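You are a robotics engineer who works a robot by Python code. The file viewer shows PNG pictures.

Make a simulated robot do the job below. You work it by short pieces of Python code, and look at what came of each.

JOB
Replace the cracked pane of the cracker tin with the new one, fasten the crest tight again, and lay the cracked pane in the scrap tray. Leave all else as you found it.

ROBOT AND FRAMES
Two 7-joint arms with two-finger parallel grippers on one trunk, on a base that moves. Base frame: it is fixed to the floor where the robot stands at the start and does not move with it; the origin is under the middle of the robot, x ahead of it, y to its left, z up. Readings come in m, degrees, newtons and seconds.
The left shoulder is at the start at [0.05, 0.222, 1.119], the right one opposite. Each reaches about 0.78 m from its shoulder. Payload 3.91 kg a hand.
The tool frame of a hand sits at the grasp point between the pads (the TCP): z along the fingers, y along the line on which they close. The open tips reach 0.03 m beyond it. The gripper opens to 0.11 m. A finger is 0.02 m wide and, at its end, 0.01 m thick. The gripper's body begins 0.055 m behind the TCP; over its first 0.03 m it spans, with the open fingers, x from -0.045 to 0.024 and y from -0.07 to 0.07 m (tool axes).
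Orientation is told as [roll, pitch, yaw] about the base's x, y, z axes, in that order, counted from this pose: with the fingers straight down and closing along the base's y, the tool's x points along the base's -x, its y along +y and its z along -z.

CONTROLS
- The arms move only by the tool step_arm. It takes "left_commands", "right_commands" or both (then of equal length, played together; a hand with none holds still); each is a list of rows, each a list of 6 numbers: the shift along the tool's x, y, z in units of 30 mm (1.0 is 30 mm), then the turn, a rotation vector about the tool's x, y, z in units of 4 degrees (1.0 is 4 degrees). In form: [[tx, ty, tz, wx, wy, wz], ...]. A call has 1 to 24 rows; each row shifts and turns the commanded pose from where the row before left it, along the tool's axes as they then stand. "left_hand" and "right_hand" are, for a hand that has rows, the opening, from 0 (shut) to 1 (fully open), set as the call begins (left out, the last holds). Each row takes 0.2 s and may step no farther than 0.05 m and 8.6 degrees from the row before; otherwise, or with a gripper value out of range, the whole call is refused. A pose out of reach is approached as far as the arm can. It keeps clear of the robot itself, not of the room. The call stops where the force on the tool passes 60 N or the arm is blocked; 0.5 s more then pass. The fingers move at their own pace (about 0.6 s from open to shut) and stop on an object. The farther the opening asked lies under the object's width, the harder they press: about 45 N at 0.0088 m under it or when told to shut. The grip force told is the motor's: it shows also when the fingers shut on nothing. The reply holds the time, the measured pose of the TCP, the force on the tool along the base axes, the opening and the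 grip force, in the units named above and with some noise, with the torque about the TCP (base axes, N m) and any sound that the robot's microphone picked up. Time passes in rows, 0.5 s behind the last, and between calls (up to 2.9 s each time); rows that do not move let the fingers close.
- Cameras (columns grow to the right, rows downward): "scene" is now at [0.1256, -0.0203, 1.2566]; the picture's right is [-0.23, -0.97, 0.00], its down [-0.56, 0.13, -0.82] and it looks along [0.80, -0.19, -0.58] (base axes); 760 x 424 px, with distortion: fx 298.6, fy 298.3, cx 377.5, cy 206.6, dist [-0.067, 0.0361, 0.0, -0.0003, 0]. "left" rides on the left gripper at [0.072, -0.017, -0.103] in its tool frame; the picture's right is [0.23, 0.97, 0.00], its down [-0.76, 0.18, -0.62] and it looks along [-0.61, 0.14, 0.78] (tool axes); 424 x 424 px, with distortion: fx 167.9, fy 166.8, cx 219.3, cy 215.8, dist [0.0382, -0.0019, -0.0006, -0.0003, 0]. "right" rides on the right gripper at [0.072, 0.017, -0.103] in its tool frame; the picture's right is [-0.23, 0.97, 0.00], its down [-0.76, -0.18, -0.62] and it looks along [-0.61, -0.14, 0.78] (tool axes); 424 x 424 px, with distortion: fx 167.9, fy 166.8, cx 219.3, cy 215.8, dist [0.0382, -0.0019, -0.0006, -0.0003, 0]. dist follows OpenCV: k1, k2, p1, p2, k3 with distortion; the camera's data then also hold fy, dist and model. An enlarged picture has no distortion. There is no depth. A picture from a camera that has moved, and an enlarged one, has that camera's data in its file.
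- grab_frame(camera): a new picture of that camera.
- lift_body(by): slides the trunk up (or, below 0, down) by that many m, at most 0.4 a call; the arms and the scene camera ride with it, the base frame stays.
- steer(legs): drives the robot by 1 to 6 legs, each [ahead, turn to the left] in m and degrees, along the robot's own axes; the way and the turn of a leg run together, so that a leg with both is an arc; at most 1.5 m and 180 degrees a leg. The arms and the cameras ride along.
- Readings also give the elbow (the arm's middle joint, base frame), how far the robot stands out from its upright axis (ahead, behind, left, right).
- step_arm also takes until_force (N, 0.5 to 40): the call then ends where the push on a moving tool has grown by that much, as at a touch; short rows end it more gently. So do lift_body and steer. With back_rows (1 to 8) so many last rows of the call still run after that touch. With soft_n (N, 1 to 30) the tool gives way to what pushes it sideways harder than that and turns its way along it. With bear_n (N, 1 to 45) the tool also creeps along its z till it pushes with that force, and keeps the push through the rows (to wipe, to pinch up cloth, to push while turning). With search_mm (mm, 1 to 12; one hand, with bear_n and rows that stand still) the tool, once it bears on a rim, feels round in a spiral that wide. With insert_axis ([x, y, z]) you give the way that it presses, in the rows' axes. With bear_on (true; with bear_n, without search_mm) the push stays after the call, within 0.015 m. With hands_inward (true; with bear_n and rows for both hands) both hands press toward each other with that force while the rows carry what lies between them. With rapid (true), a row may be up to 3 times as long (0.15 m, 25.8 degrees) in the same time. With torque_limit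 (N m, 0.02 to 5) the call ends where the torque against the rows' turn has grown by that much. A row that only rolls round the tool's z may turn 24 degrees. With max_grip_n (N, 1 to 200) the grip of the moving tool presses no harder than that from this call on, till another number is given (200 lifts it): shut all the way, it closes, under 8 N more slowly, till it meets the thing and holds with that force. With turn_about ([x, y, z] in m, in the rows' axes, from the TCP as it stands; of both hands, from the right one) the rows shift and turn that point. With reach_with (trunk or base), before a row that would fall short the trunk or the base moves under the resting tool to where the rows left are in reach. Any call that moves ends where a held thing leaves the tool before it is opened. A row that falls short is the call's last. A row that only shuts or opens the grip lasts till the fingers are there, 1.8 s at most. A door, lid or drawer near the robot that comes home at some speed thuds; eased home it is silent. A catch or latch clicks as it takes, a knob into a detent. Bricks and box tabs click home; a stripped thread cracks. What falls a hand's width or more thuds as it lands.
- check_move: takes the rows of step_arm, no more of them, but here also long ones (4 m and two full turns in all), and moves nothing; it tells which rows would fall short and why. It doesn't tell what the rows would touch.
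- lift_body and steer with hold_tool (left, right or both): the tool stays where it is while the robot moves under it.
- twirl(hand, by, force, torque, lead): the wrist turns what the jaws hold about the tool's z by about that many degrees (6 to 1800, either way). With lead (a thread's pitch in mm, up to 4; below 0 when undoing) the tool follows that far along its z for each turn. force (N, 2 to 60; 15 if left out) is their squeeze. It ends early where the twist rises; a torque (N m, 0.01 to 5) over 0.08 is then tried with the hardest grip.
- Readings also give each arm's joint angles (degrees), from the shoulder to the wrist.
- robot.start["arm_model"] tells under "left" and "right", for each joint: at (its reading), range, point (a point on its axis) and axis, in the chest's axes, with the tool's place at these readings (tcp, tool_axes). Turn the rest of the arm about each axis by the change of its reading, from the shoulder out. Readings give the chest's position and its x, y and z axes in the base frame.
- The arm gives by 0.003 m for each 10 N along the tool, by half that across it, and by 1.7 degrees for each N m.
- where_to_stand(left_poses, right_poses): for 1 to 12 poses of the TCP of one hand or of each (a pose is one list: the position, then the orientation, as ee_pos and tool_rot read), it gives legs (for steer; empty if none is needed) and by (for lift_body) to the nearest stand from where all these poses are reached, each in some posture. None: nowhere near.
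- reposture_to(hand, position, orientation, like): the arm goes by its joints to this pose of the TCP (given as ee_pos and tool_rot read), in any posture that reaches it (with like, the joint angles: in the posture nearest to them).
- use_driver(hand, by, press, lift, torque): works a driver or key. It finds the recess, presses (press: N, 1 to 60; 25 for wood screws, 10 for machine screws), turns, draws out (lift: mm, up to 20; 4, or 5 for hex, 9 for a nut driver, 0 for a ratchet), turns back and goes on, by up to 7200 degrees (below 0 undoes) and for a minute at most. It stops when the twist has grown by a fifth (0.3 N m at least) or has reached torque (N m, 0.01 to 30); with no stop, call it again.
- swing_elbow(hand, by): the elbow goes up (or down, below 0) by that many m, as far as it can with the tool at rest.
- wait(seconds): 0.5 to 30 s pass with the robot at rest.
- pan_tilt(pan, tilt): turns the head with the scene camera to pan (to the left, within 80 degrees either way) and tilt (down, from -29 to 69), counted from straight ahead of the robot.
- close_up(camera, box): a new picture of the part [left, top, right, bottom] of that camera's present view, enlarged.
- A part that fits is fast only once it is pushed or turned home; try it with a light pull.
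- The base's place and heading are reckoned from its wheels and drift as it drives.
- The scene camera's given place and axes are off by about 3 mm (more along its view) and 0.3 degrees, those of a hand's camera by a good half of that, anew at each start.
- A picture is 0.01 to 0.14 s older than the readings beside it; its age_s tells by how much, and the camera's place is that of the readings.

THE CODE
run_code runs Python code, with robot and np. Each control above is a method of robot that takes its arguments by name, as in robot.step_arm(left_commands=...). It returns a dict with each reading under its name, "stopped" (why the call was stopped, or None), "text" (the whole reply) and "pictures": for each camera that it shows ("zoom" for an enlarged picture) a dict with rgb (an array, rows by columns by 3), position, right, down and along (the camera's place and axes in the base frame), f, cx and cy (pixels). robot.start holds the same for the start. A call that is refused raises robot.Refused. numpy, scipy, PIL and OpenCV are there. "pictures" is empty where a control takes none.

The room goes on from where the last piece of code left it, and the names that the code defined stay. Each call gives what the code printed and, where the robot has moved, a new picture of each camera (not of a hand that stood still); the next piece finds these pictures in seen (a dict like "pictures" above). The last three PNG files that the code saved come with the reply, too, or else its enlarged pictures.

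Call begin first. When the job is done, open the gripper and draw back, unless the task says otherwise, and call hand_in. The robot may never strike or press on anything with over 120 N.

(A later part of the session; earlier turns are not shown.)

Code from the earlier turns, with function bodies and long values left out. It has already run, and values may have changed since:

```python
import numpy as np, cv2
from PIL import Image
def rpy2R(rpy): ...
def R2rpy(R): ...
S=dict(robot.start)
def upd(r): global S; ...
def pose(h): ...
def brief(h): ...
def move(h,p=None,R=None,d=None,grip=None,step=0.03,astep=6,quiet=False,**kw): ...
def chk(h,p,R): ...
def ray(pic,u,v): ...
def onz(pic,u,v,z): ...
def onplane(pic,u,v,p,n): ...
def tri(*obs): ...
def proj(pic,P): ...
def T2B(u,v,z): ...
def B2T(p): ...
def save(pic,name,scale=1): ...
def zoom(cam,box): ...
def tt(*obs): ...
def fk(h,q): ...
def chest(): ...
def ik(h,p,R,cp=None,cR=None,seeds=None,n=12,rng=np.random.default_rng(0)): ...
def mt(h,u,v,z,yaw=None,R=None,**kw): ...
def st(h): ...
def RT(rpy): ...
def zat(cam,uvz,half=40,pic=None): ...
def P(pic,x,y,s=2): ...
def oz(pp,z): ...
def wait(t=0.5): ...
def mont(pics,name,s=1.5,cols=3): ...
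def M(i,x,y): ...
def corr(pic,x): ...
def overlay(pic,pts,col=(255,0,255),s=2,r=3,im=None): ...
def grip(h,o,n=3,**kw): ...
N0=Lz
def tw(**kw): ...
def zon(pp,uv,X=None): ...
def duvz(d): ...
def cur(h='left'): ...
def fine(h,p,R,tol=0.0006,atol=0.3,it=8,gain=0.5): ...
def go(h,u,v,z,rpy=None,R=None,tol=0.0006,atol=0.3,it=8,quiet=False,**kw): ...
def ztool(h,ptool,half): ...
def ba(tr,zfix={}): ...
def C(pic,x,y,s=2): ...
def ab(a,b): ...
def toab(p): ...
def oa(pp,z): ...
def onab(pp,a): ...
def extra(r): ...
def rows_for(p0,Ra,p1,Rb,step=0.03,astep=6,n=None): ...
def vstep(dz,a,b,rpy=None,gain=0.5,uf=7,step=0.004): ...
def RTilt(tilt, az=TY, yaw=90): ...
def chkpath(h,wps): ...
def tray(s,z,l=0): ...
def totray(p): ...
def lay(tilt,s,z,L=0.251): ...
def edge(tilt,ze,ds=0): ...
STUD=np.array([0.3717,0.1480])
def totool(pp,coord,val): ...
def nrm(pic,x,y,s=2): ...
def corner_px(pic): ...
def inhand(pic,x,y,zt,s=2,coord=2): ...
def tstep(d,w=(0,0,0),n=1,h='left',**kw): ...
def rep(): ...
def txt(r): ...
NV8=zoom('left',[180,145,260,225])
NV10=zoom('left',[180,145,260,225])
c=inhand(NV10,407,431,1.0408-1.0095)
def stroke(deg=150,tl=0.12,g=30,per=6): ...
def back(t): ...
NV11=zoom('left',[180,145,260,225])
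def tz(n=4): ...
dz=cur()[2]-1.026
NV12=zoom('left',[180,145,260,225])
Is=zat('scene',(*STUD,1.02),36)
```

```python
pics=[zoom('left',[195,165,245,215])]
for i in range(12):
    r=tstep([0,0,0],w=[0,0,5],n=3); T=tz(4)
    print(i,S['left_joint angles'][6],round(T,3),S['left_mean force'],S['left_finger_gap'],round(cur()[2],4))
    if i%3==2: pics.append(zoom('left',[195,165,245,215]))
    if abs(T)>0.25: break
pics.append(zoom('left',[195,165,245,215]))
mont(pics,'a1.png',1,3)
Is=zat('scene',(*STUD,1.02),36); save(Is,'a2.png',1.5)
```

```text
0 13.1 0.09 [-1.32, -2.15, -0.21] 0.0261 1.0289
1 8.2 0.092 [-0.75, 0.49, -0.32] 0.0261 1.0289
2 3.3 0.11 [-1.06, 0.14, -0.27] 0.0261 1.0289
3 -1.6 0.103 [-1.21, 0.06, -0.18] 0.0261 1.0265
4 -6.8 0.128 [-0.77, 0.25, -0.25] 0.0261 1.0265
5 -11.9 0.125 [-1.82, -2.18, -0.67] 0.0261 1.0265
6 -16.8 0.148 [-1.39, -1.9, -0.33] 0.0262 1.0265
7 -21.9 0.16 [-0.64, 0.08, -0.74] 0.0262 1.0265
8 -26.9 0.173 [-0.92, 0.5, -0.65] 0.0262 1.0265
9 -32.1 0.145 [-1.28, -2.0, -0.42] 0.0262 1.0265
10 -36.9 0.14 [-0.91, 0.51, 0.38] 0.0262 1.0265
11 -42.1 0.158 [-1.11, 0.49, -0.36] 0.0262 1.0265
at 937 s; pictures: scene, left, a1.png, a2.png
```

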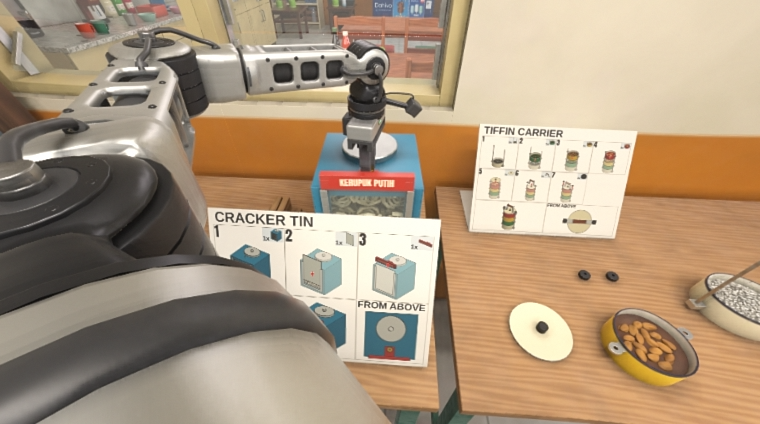

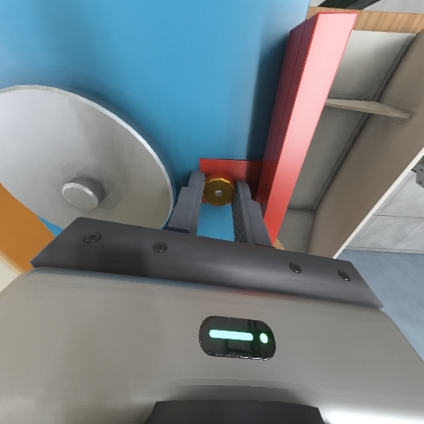

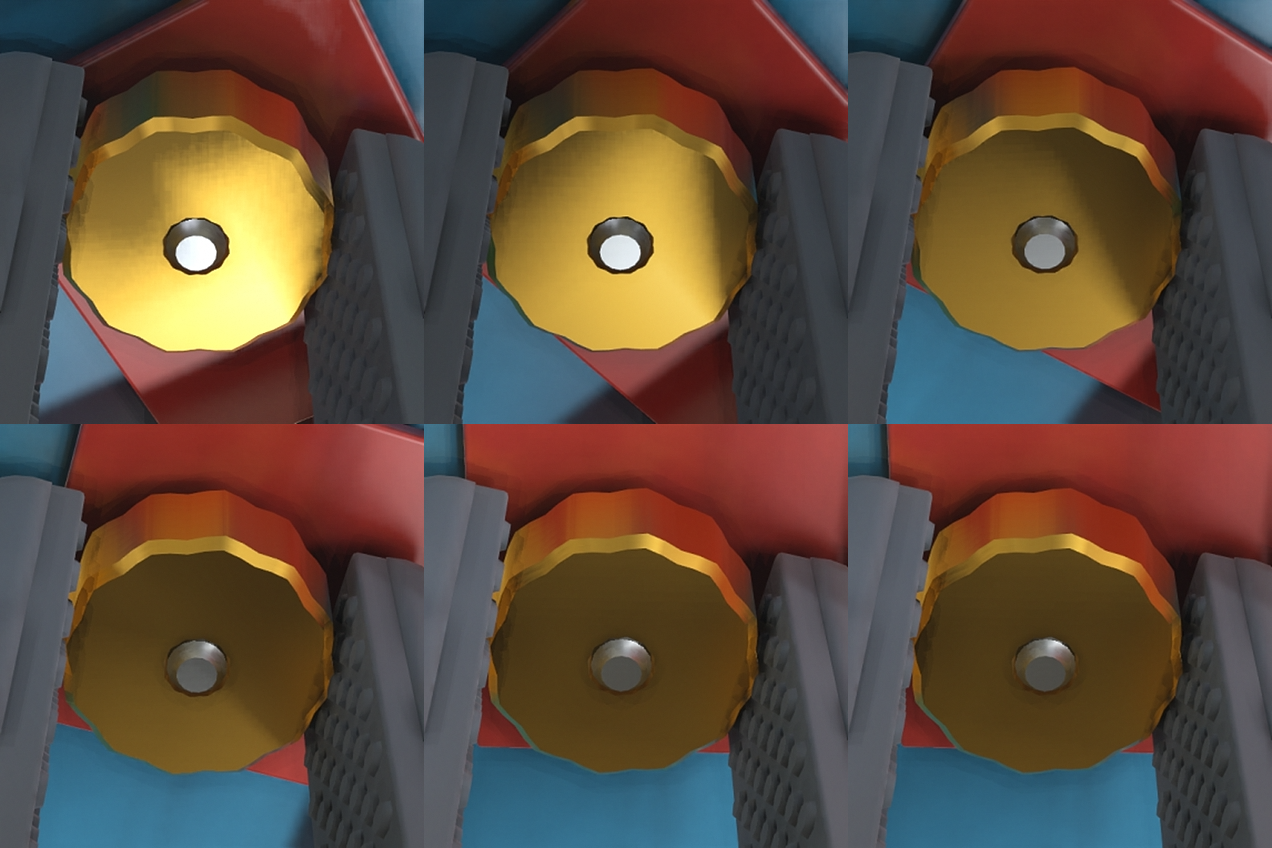

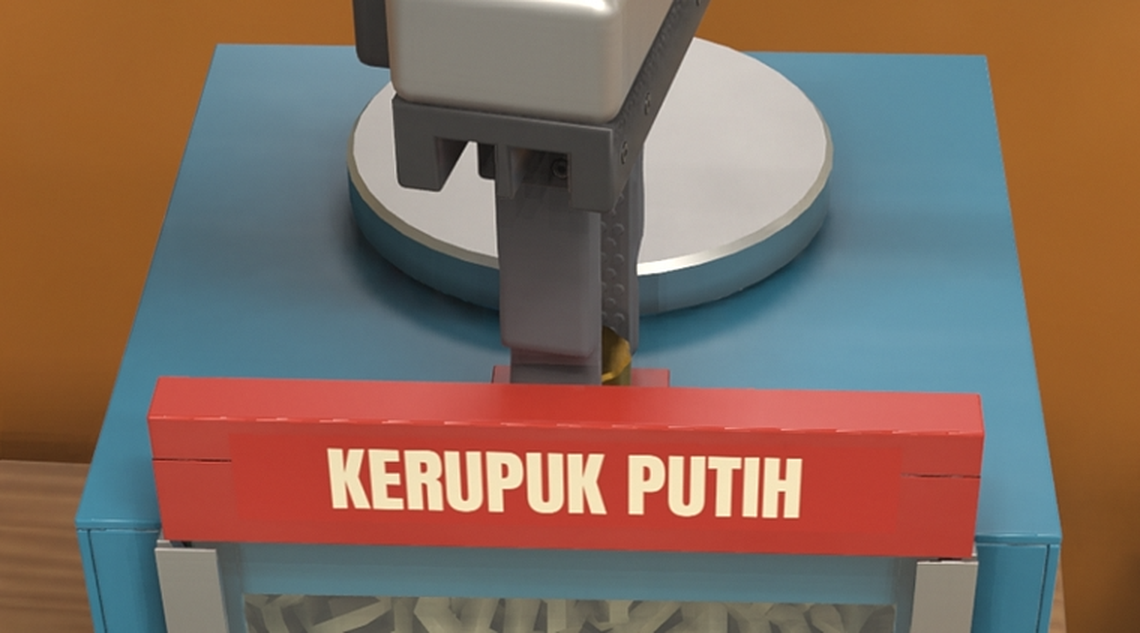

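```python
grip('left',0.036/0.11,n=3); wait(0.5)
move('left',R=RT([0,0,183.1]),quiet=True); wait(1); st('left')
cen=proj(robot.grab_frame(camera='left')['pictures']['left'],T2B(0.3692,0.1497,1.0))[0]
N1=zoom('left',[cen[0]-50,cen[1]-50,cen[0]+50,cen[1]+50])
def studfit(pic):
    im=cv2.resize(np.array(pic['rgb']).astype(np.uint8),None,fx=4,fy=4,interpolation=cv2.INTER_CUBIC).astype(int)
    white=((im.min(2)>170)&(im[...,2]>im[...,0]-15)).astype(np.uint8)
    n,lab,stt,c=cv2.connectedComponentsWithStats(white)
    H=im.shape[0]; k=[i for i in range(1,n) if stt[i,4]>1500 and stt[i,4]<20000 and abs(c[i,0]-H/2)<150 and abs(c[i,1]-H*0.54)<200][0]
    cs=c[k]
    gold=((im[...,0]>150)&(im[...,0]-im[...,2]>45)).astype(np.uint8)
    n,lab,stt,c=cv2.connectedComponentsWithStats(1-gold); kk=lab[int(cs[1]),int(cs[0])]
    crop=im[int(cs[1])-200:int(cs[1])+200,int(cs[0])-200:int(cs[0])+200].astype(np.uint8)
    return (cs-c[kk])/2,stt[kk,2:4]/2,crop
a=studfit(N0);b=studfit(N1); print(a[:2],b[:2])
Image.fromarray(np.hstack([a[2],b[2]])).save('a1.png'); mont([N0,N1],'a2.png',2,2)
```

```text
left uvz [0.3688 0.1498 1.0268] rpyT [   0.     0.2 -177. ] F [0.  0.  0.7] T [-0.01 -0.   -0.03] gap 0.0362 grip 0.0 q [90.6, 75.9, -95.4, 89.1, -90.0, 85.0, 60.5] elb [0.2  0.38 1.24] stop None
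(array([0.1164, 6.3207]), array([69. , 59.5])) (array([0.094, 7.14 ]), array([68., 59.]))
at 944 s; pictures: scene, left, a1.png, a2.png
```

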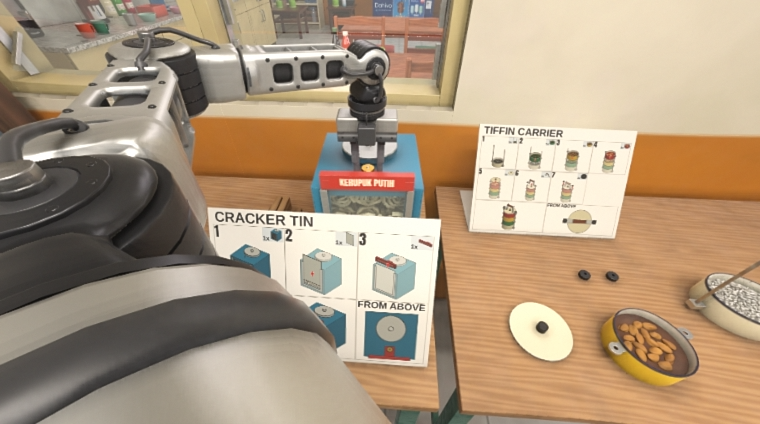

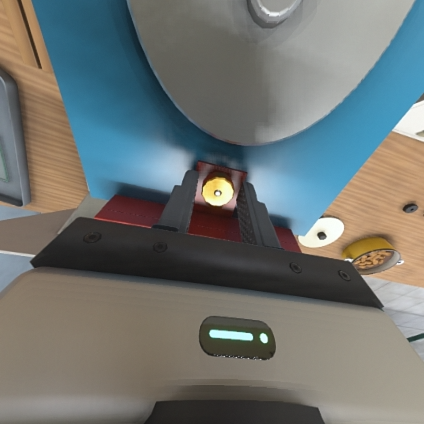

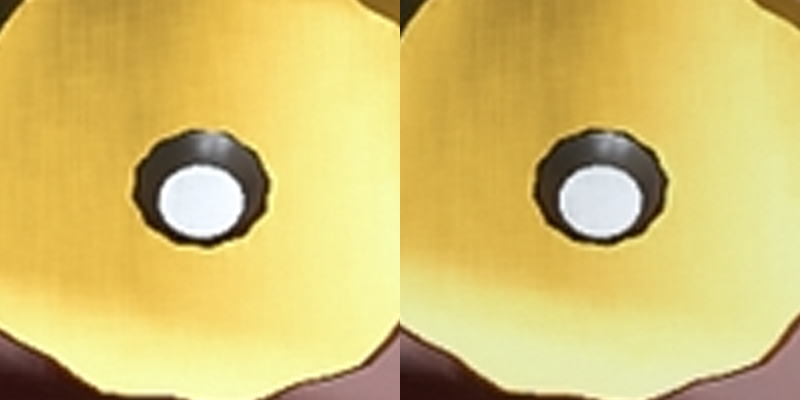

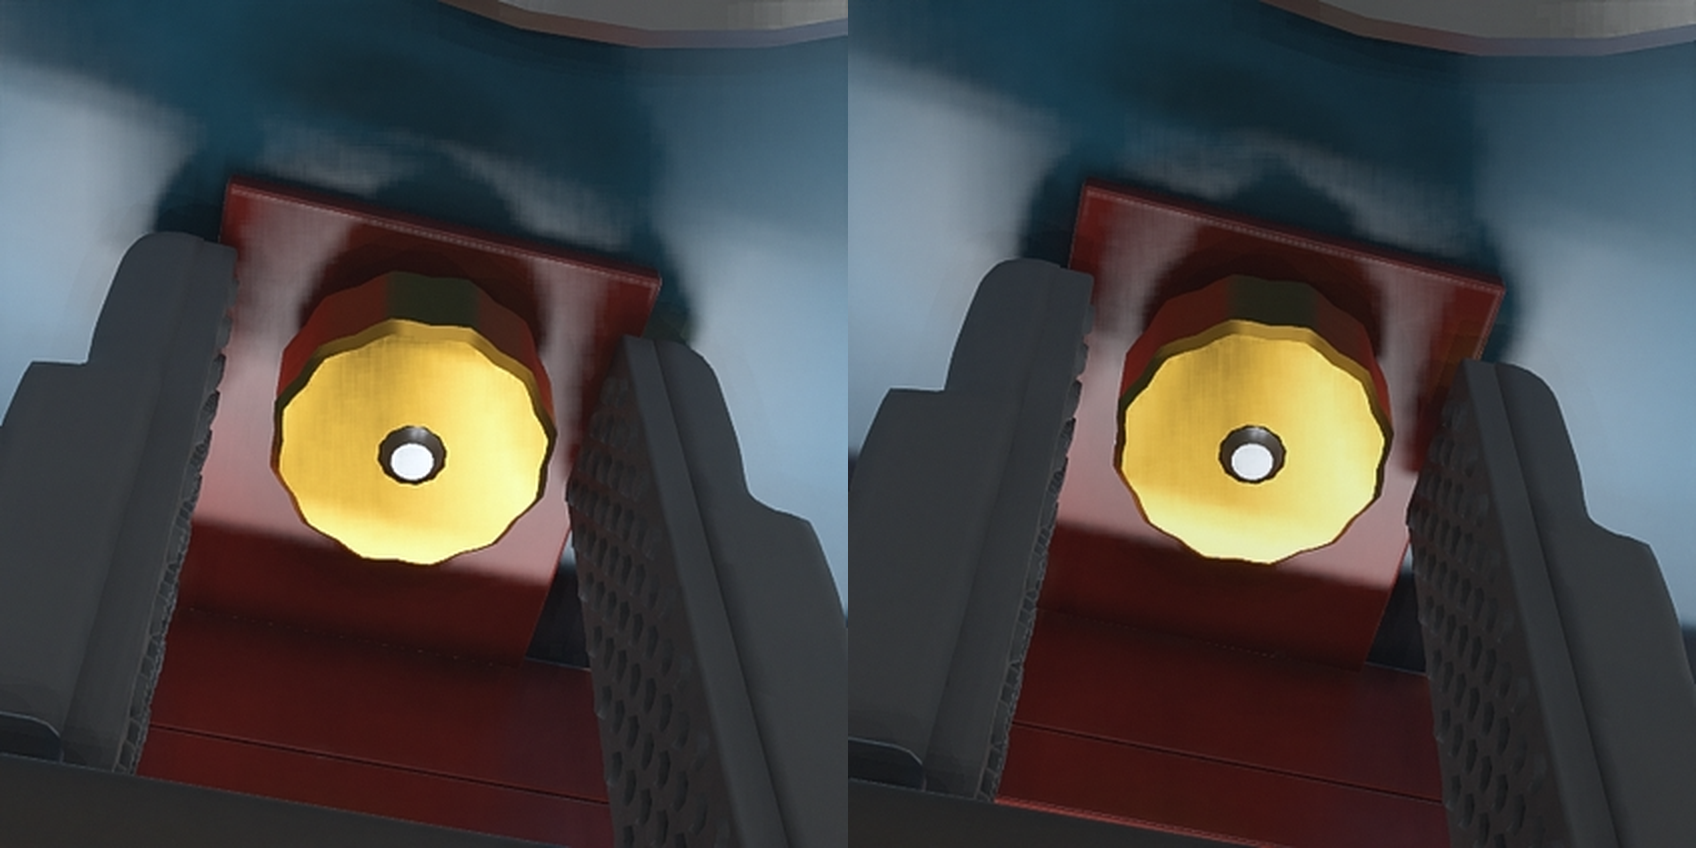

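```python
def protr(pic,ztop,guess):
    s=4
    im=cv2.resize(np.array(pic['rgb']).astype(np.uint8),None,fx=s,fy=s,interpolation=cv2.INTER_CUBIC).astype(int)
    gx,gy=int(guess[0]*s),int(guess[1]*s)
    white=((im.min(2)>150)&(im[...,2]>im[...,0]-15)).astype(np.uint8)
    n,lab,stt,c=cv2.connectedComponentsWithStats(white); cs=c[lab[gy,gx]]
    gold=((im[...,0]>130)&(im[...,0]-im[...,2]>45)).astype(np.uint8)
    n,lab,stt,c=cv2.connectedComponentsWithStats(1-gold); kk=lab[gy,gx]; ch=c[kk]
    h=inhand(pic,*ch,ztop,s); t=inhand(pic,*cs,h[0],s,coord=0)
    return round((ztop-t[2])*1000,2), stt[kk,2:4]
print('start',protr(N0,1.0232-1.0083,(205,231)))
print('thread start',protr(NV8,1.0306-1.012,(204,247)))
print('after twirl',protr(NV10,1.0406-1.0095,(203,216)))
print('first stop',protr(NV11,1.0267-1.0083,(203,261)))
print('+104',protr(NV12,1.0265-1.0083,(202,264)),protr(pics[0],1.0265-1.0083,(196,254)))
print('+119',protr(pics[1],1.0265-1.0083,(196,252)))
print('+164',protr(N1,1.0268-1.0083,(202,231)))
```

```text
start (np.float64(1.15), array([137, 118], dtype=int32))
thread start (np.float64(-2.32), array([170, 146], dtype=int32))
after twirl (np.float64(0.18), array([156, 140], dtype=int32))
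first stop (np.float64(1.18), array([170, 147], dtype=int32))
+104 (np.float64(1.32), array([166, 143], dtype=int32)) (np.float64(1.31), array([266, 228], dtype=int32))
+119 (np.float64(1.33), array([266, 230], dtype=int32))
+164 (np.float64(1.36), array([135, 118], dtype=int32))
at 944 s; pictures: none, as the robot has not moved
```

```python
tstep([0,0,0],w=[0,0,-(77.9-S['left_joint angles'][6])],n=3); wait(0.5)
grip('left',0.0,n=5,max_grip_n=42); wait(0.5); st('left'); print('rest',tz())
for i in range(2):
    tstep([0,0,0],w=[0,0,-1.5],n=2); print('back',S['left_joint angles'][6],round(tz(4),3))
for i in range(12):
    r=tstep([0,0,0],w=[0,0,5],n=3); T0=S['left_wrist_torque'][2]; T=tz(4)
    print(i,S['left_joint angles'][6],T0,round(T,3),S['left_mean force'],S['left_finger_gap'],round(cur()[2],4))
    if abs(T)>0.21: break
Is=zat('scene',(*STUD,1.02),36); save(Is,'a2.png',1.5)
```

```text
left uvz [0.3694 0.1495 1.027 ] rpyT [   0.     0.2 -159.4] F [-0.2 -1.5 -0.9] T [-0.03  0.01 -0.01] gap 0.0263 grip 45.0 q [93.1, 76.0, -98.6, 89.2, -89.4, 84.3, 78.0] elb [0.2  0.38 1.24] stop None
rest 0.0075
back 79.1 -0.042
back 80.5 -0.05
0 76.3 0.54 0.15 [-0.33, 0.36, 0.39] 0.0263 1.027
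1 71.2 0.54 0.195 [0.05, -0.41, 0.17] 0.0263 1.027
2 66.1 0.54 0.2 [-0.21, 0.1, -0.12] 0.0263 1.027
3 61.2 0.52 0.18 [-0.2, 0.52, -0.17] 0.0263 1.027
4 56.1 0.58 0.19 [0.91, 2.21, 0.43] 0.0264 1.027
5 51.1 0.65 0.215 [1.3, 2.72, 0.54] 0.0264 1.027
at 973 s; pictures: scene, left, a2.png
```

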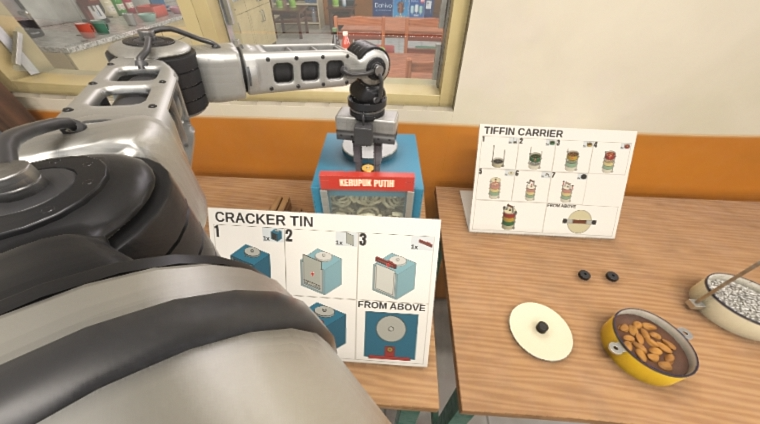

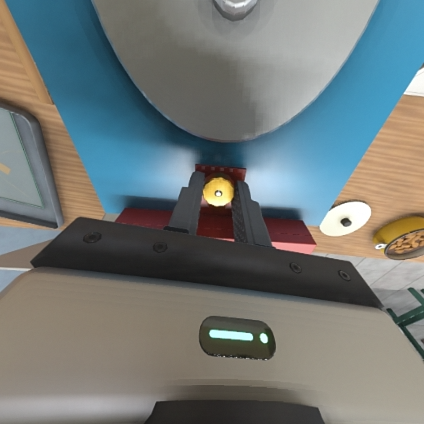

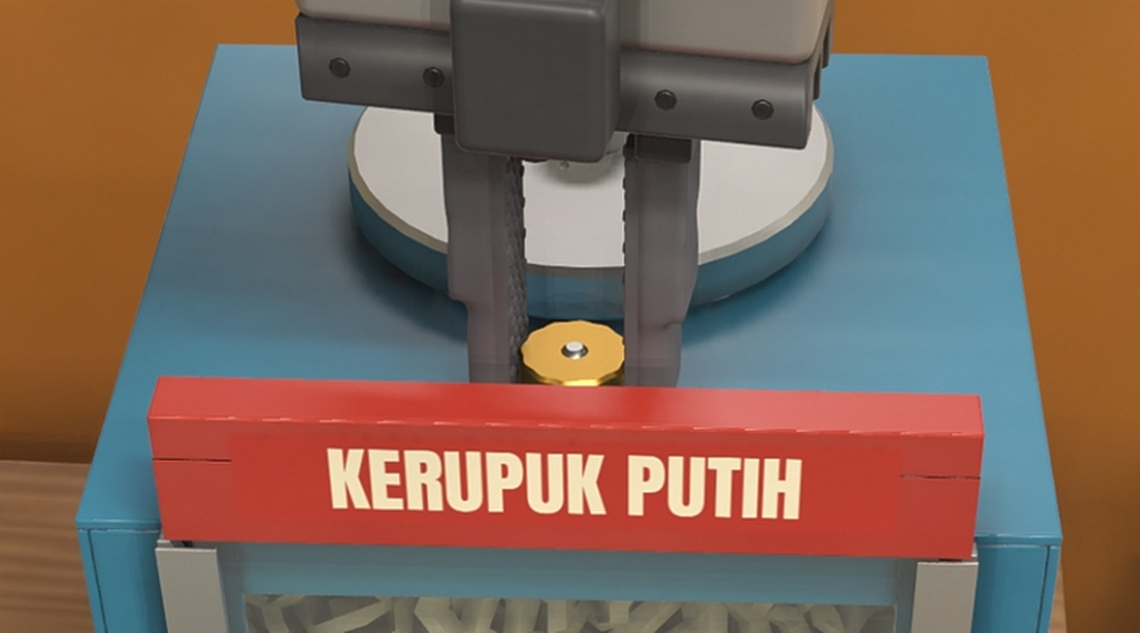

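```python
grip('left',0.038/0.11,n=4); wait(0.5); st('left')
N2=zoom('left',[180,145,260,225])
tstep([0,0,-0.08],n=10); wait(0.5)
W=[(T2B(0.29,0.147,1.13),RT([0,0,100])),(T2B(0.33,0.147,1.13),RT([0,0,3]))]
if chkpath('left',W):
    for w in W: move('left',*w,step=0.02,quiet=True,grip=1.0)
wait(1); st('left')
V1=zat('left',(0.32,0.147,0.88),105); save(V1,'a1.png',2)
Is=zat('scene',(*ab(0,0),0.99),40); save(Is,'a2.png',1.5)
print(protr(N2,1.027-1.0083,(203,261)))
```

```text
left uvz [0.369  0.1489 1.0257] rpyT [ -0.2   0.  173.4] F [0.4 0.3 0.2] T [-0.01 -0.02 -0.02] gap 0.0384 grip 0.0 q [91.7, 75.8, -96.9, 89.0, -89.6, 84.8, 50.7] elb [0.2  0.38 1.24] stop None
every row is in reach
left uvz [0.3318 0.1476 1.1302] rpyT [0.1 0.1 2.9] F [ 1.4 -0.2 -0.4] T [ 0.02 -0.03  0.01] gap 0.1097 grip 0.1 q [103.3, 78.2, -91.0, 97.5, -85.6, 101.8, -113.2] elb [0.19 0.39 1.26] stop None
(np.float64(1.41), array([169, 146], dtype=int32))
at 985 s; pictures: scene, left, a1.png, a2.png
```

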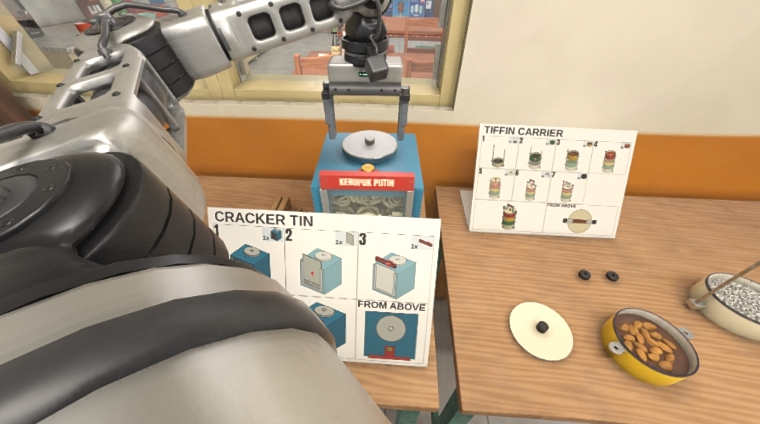

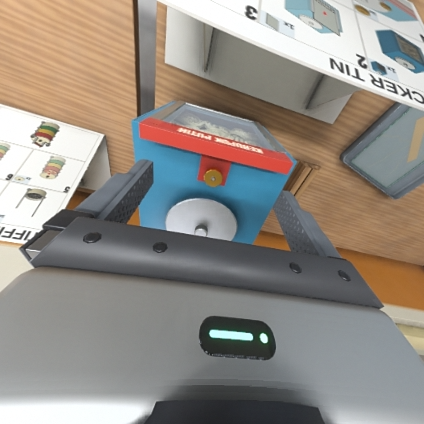

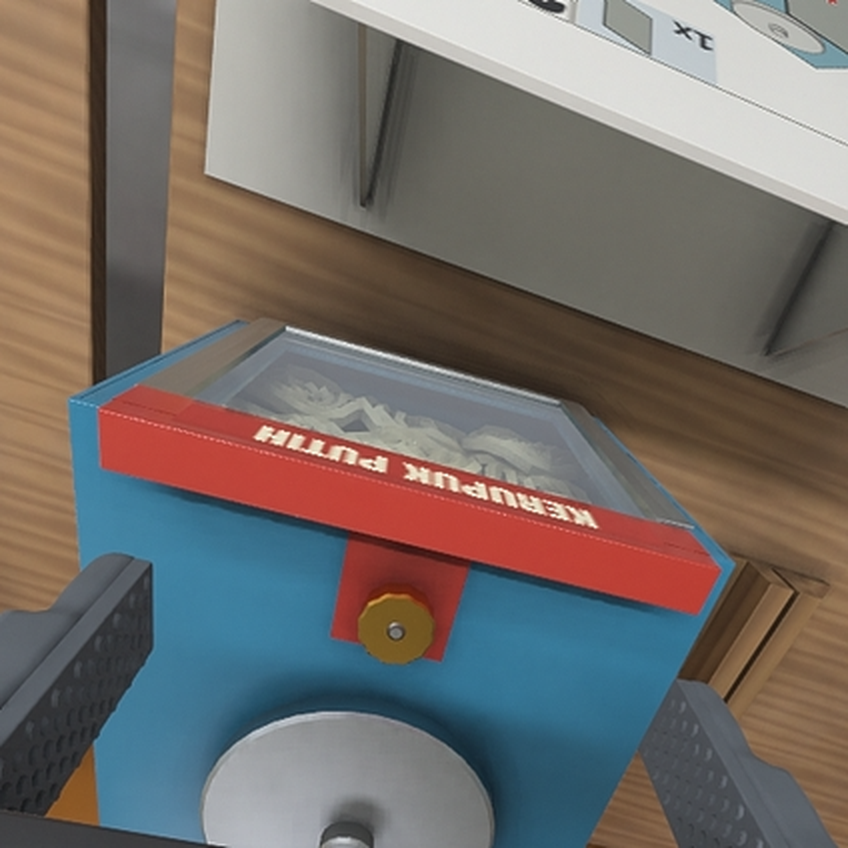

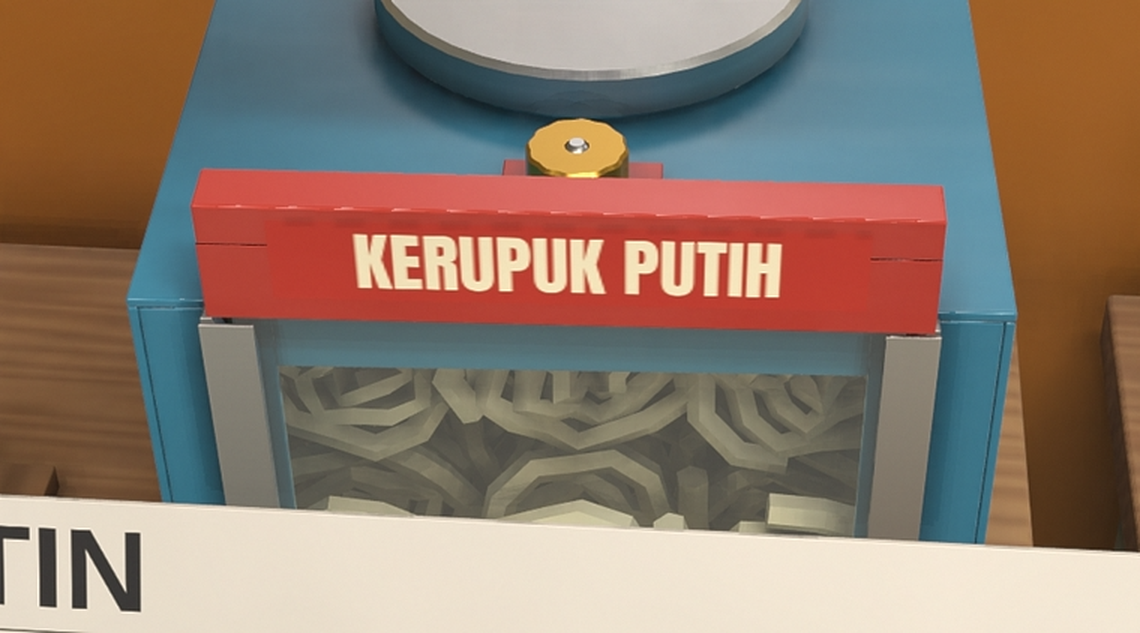

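```python
W=[(T2B(0.28,0.25,1.16),RT([0,0,60])),(T2B(0.16,0.46,1.16),RT([0,0,100]))]
if chkpath('left',W):
    for w in W: move('left',*w,step=0.02,quiet=True)
wait(1); st('left')
V2=zat('left',(0.22,0.62,0.77),110); save(V2,'a1.png',2)
sF=robot.grab_frame(camera='scene')['pictures']['scene']
print(B2T(onz(sF,441,218,1.007)))
```

```text
every row is in reach
left uvz [0.1592 0.4586 1.1613] rpyT [ 0.4 -0.2 99.7] F [0.3 0.2 0.1] T [ 0.01 -0.05  0.02] gap 0.1097 grip 0.1 q [81.4, 146.6, -67.4, 118.5, -74.9, 102.4, -61.1] elb [-0.11  0.53  1.28] stop None
[0.2337 0.0073 1.007 ]
at 992 s; pictures: scene, left, a1.png
```

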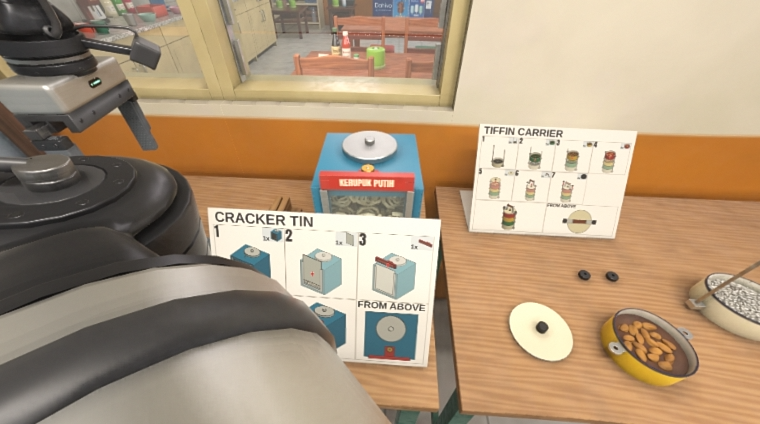

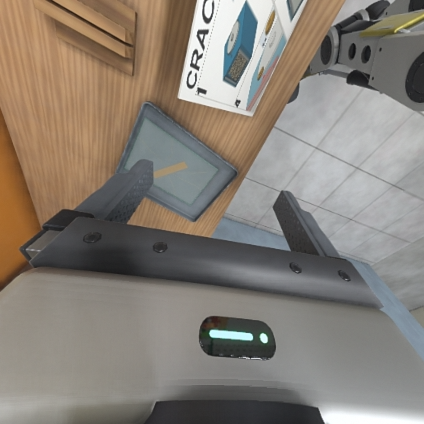

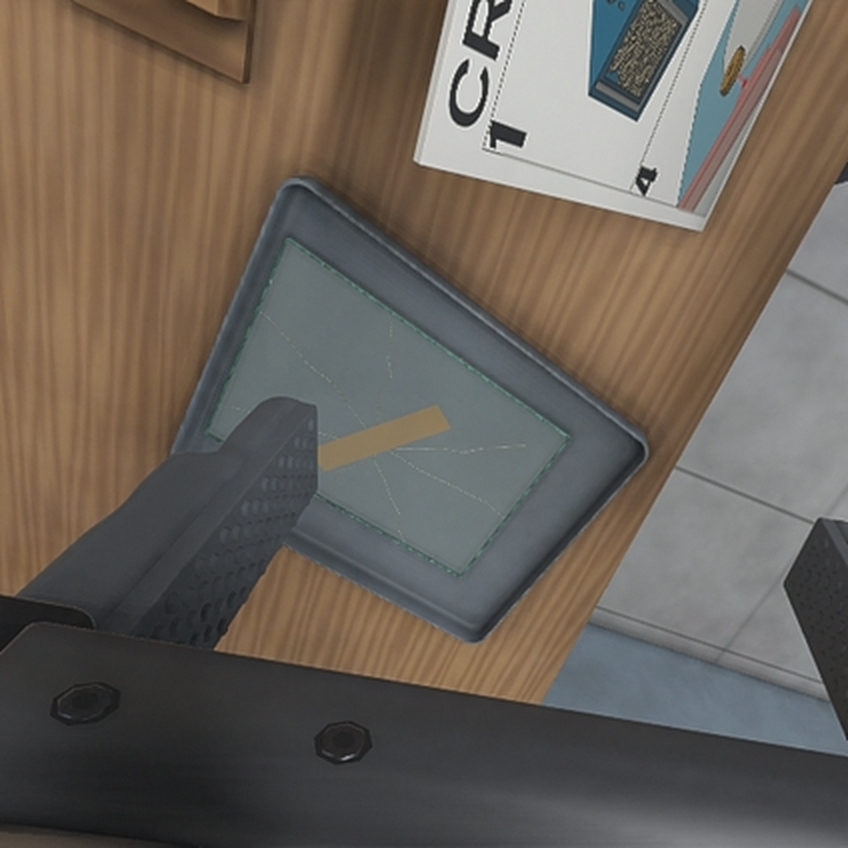

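Request:
hand_in()

```text
Handed in.
```

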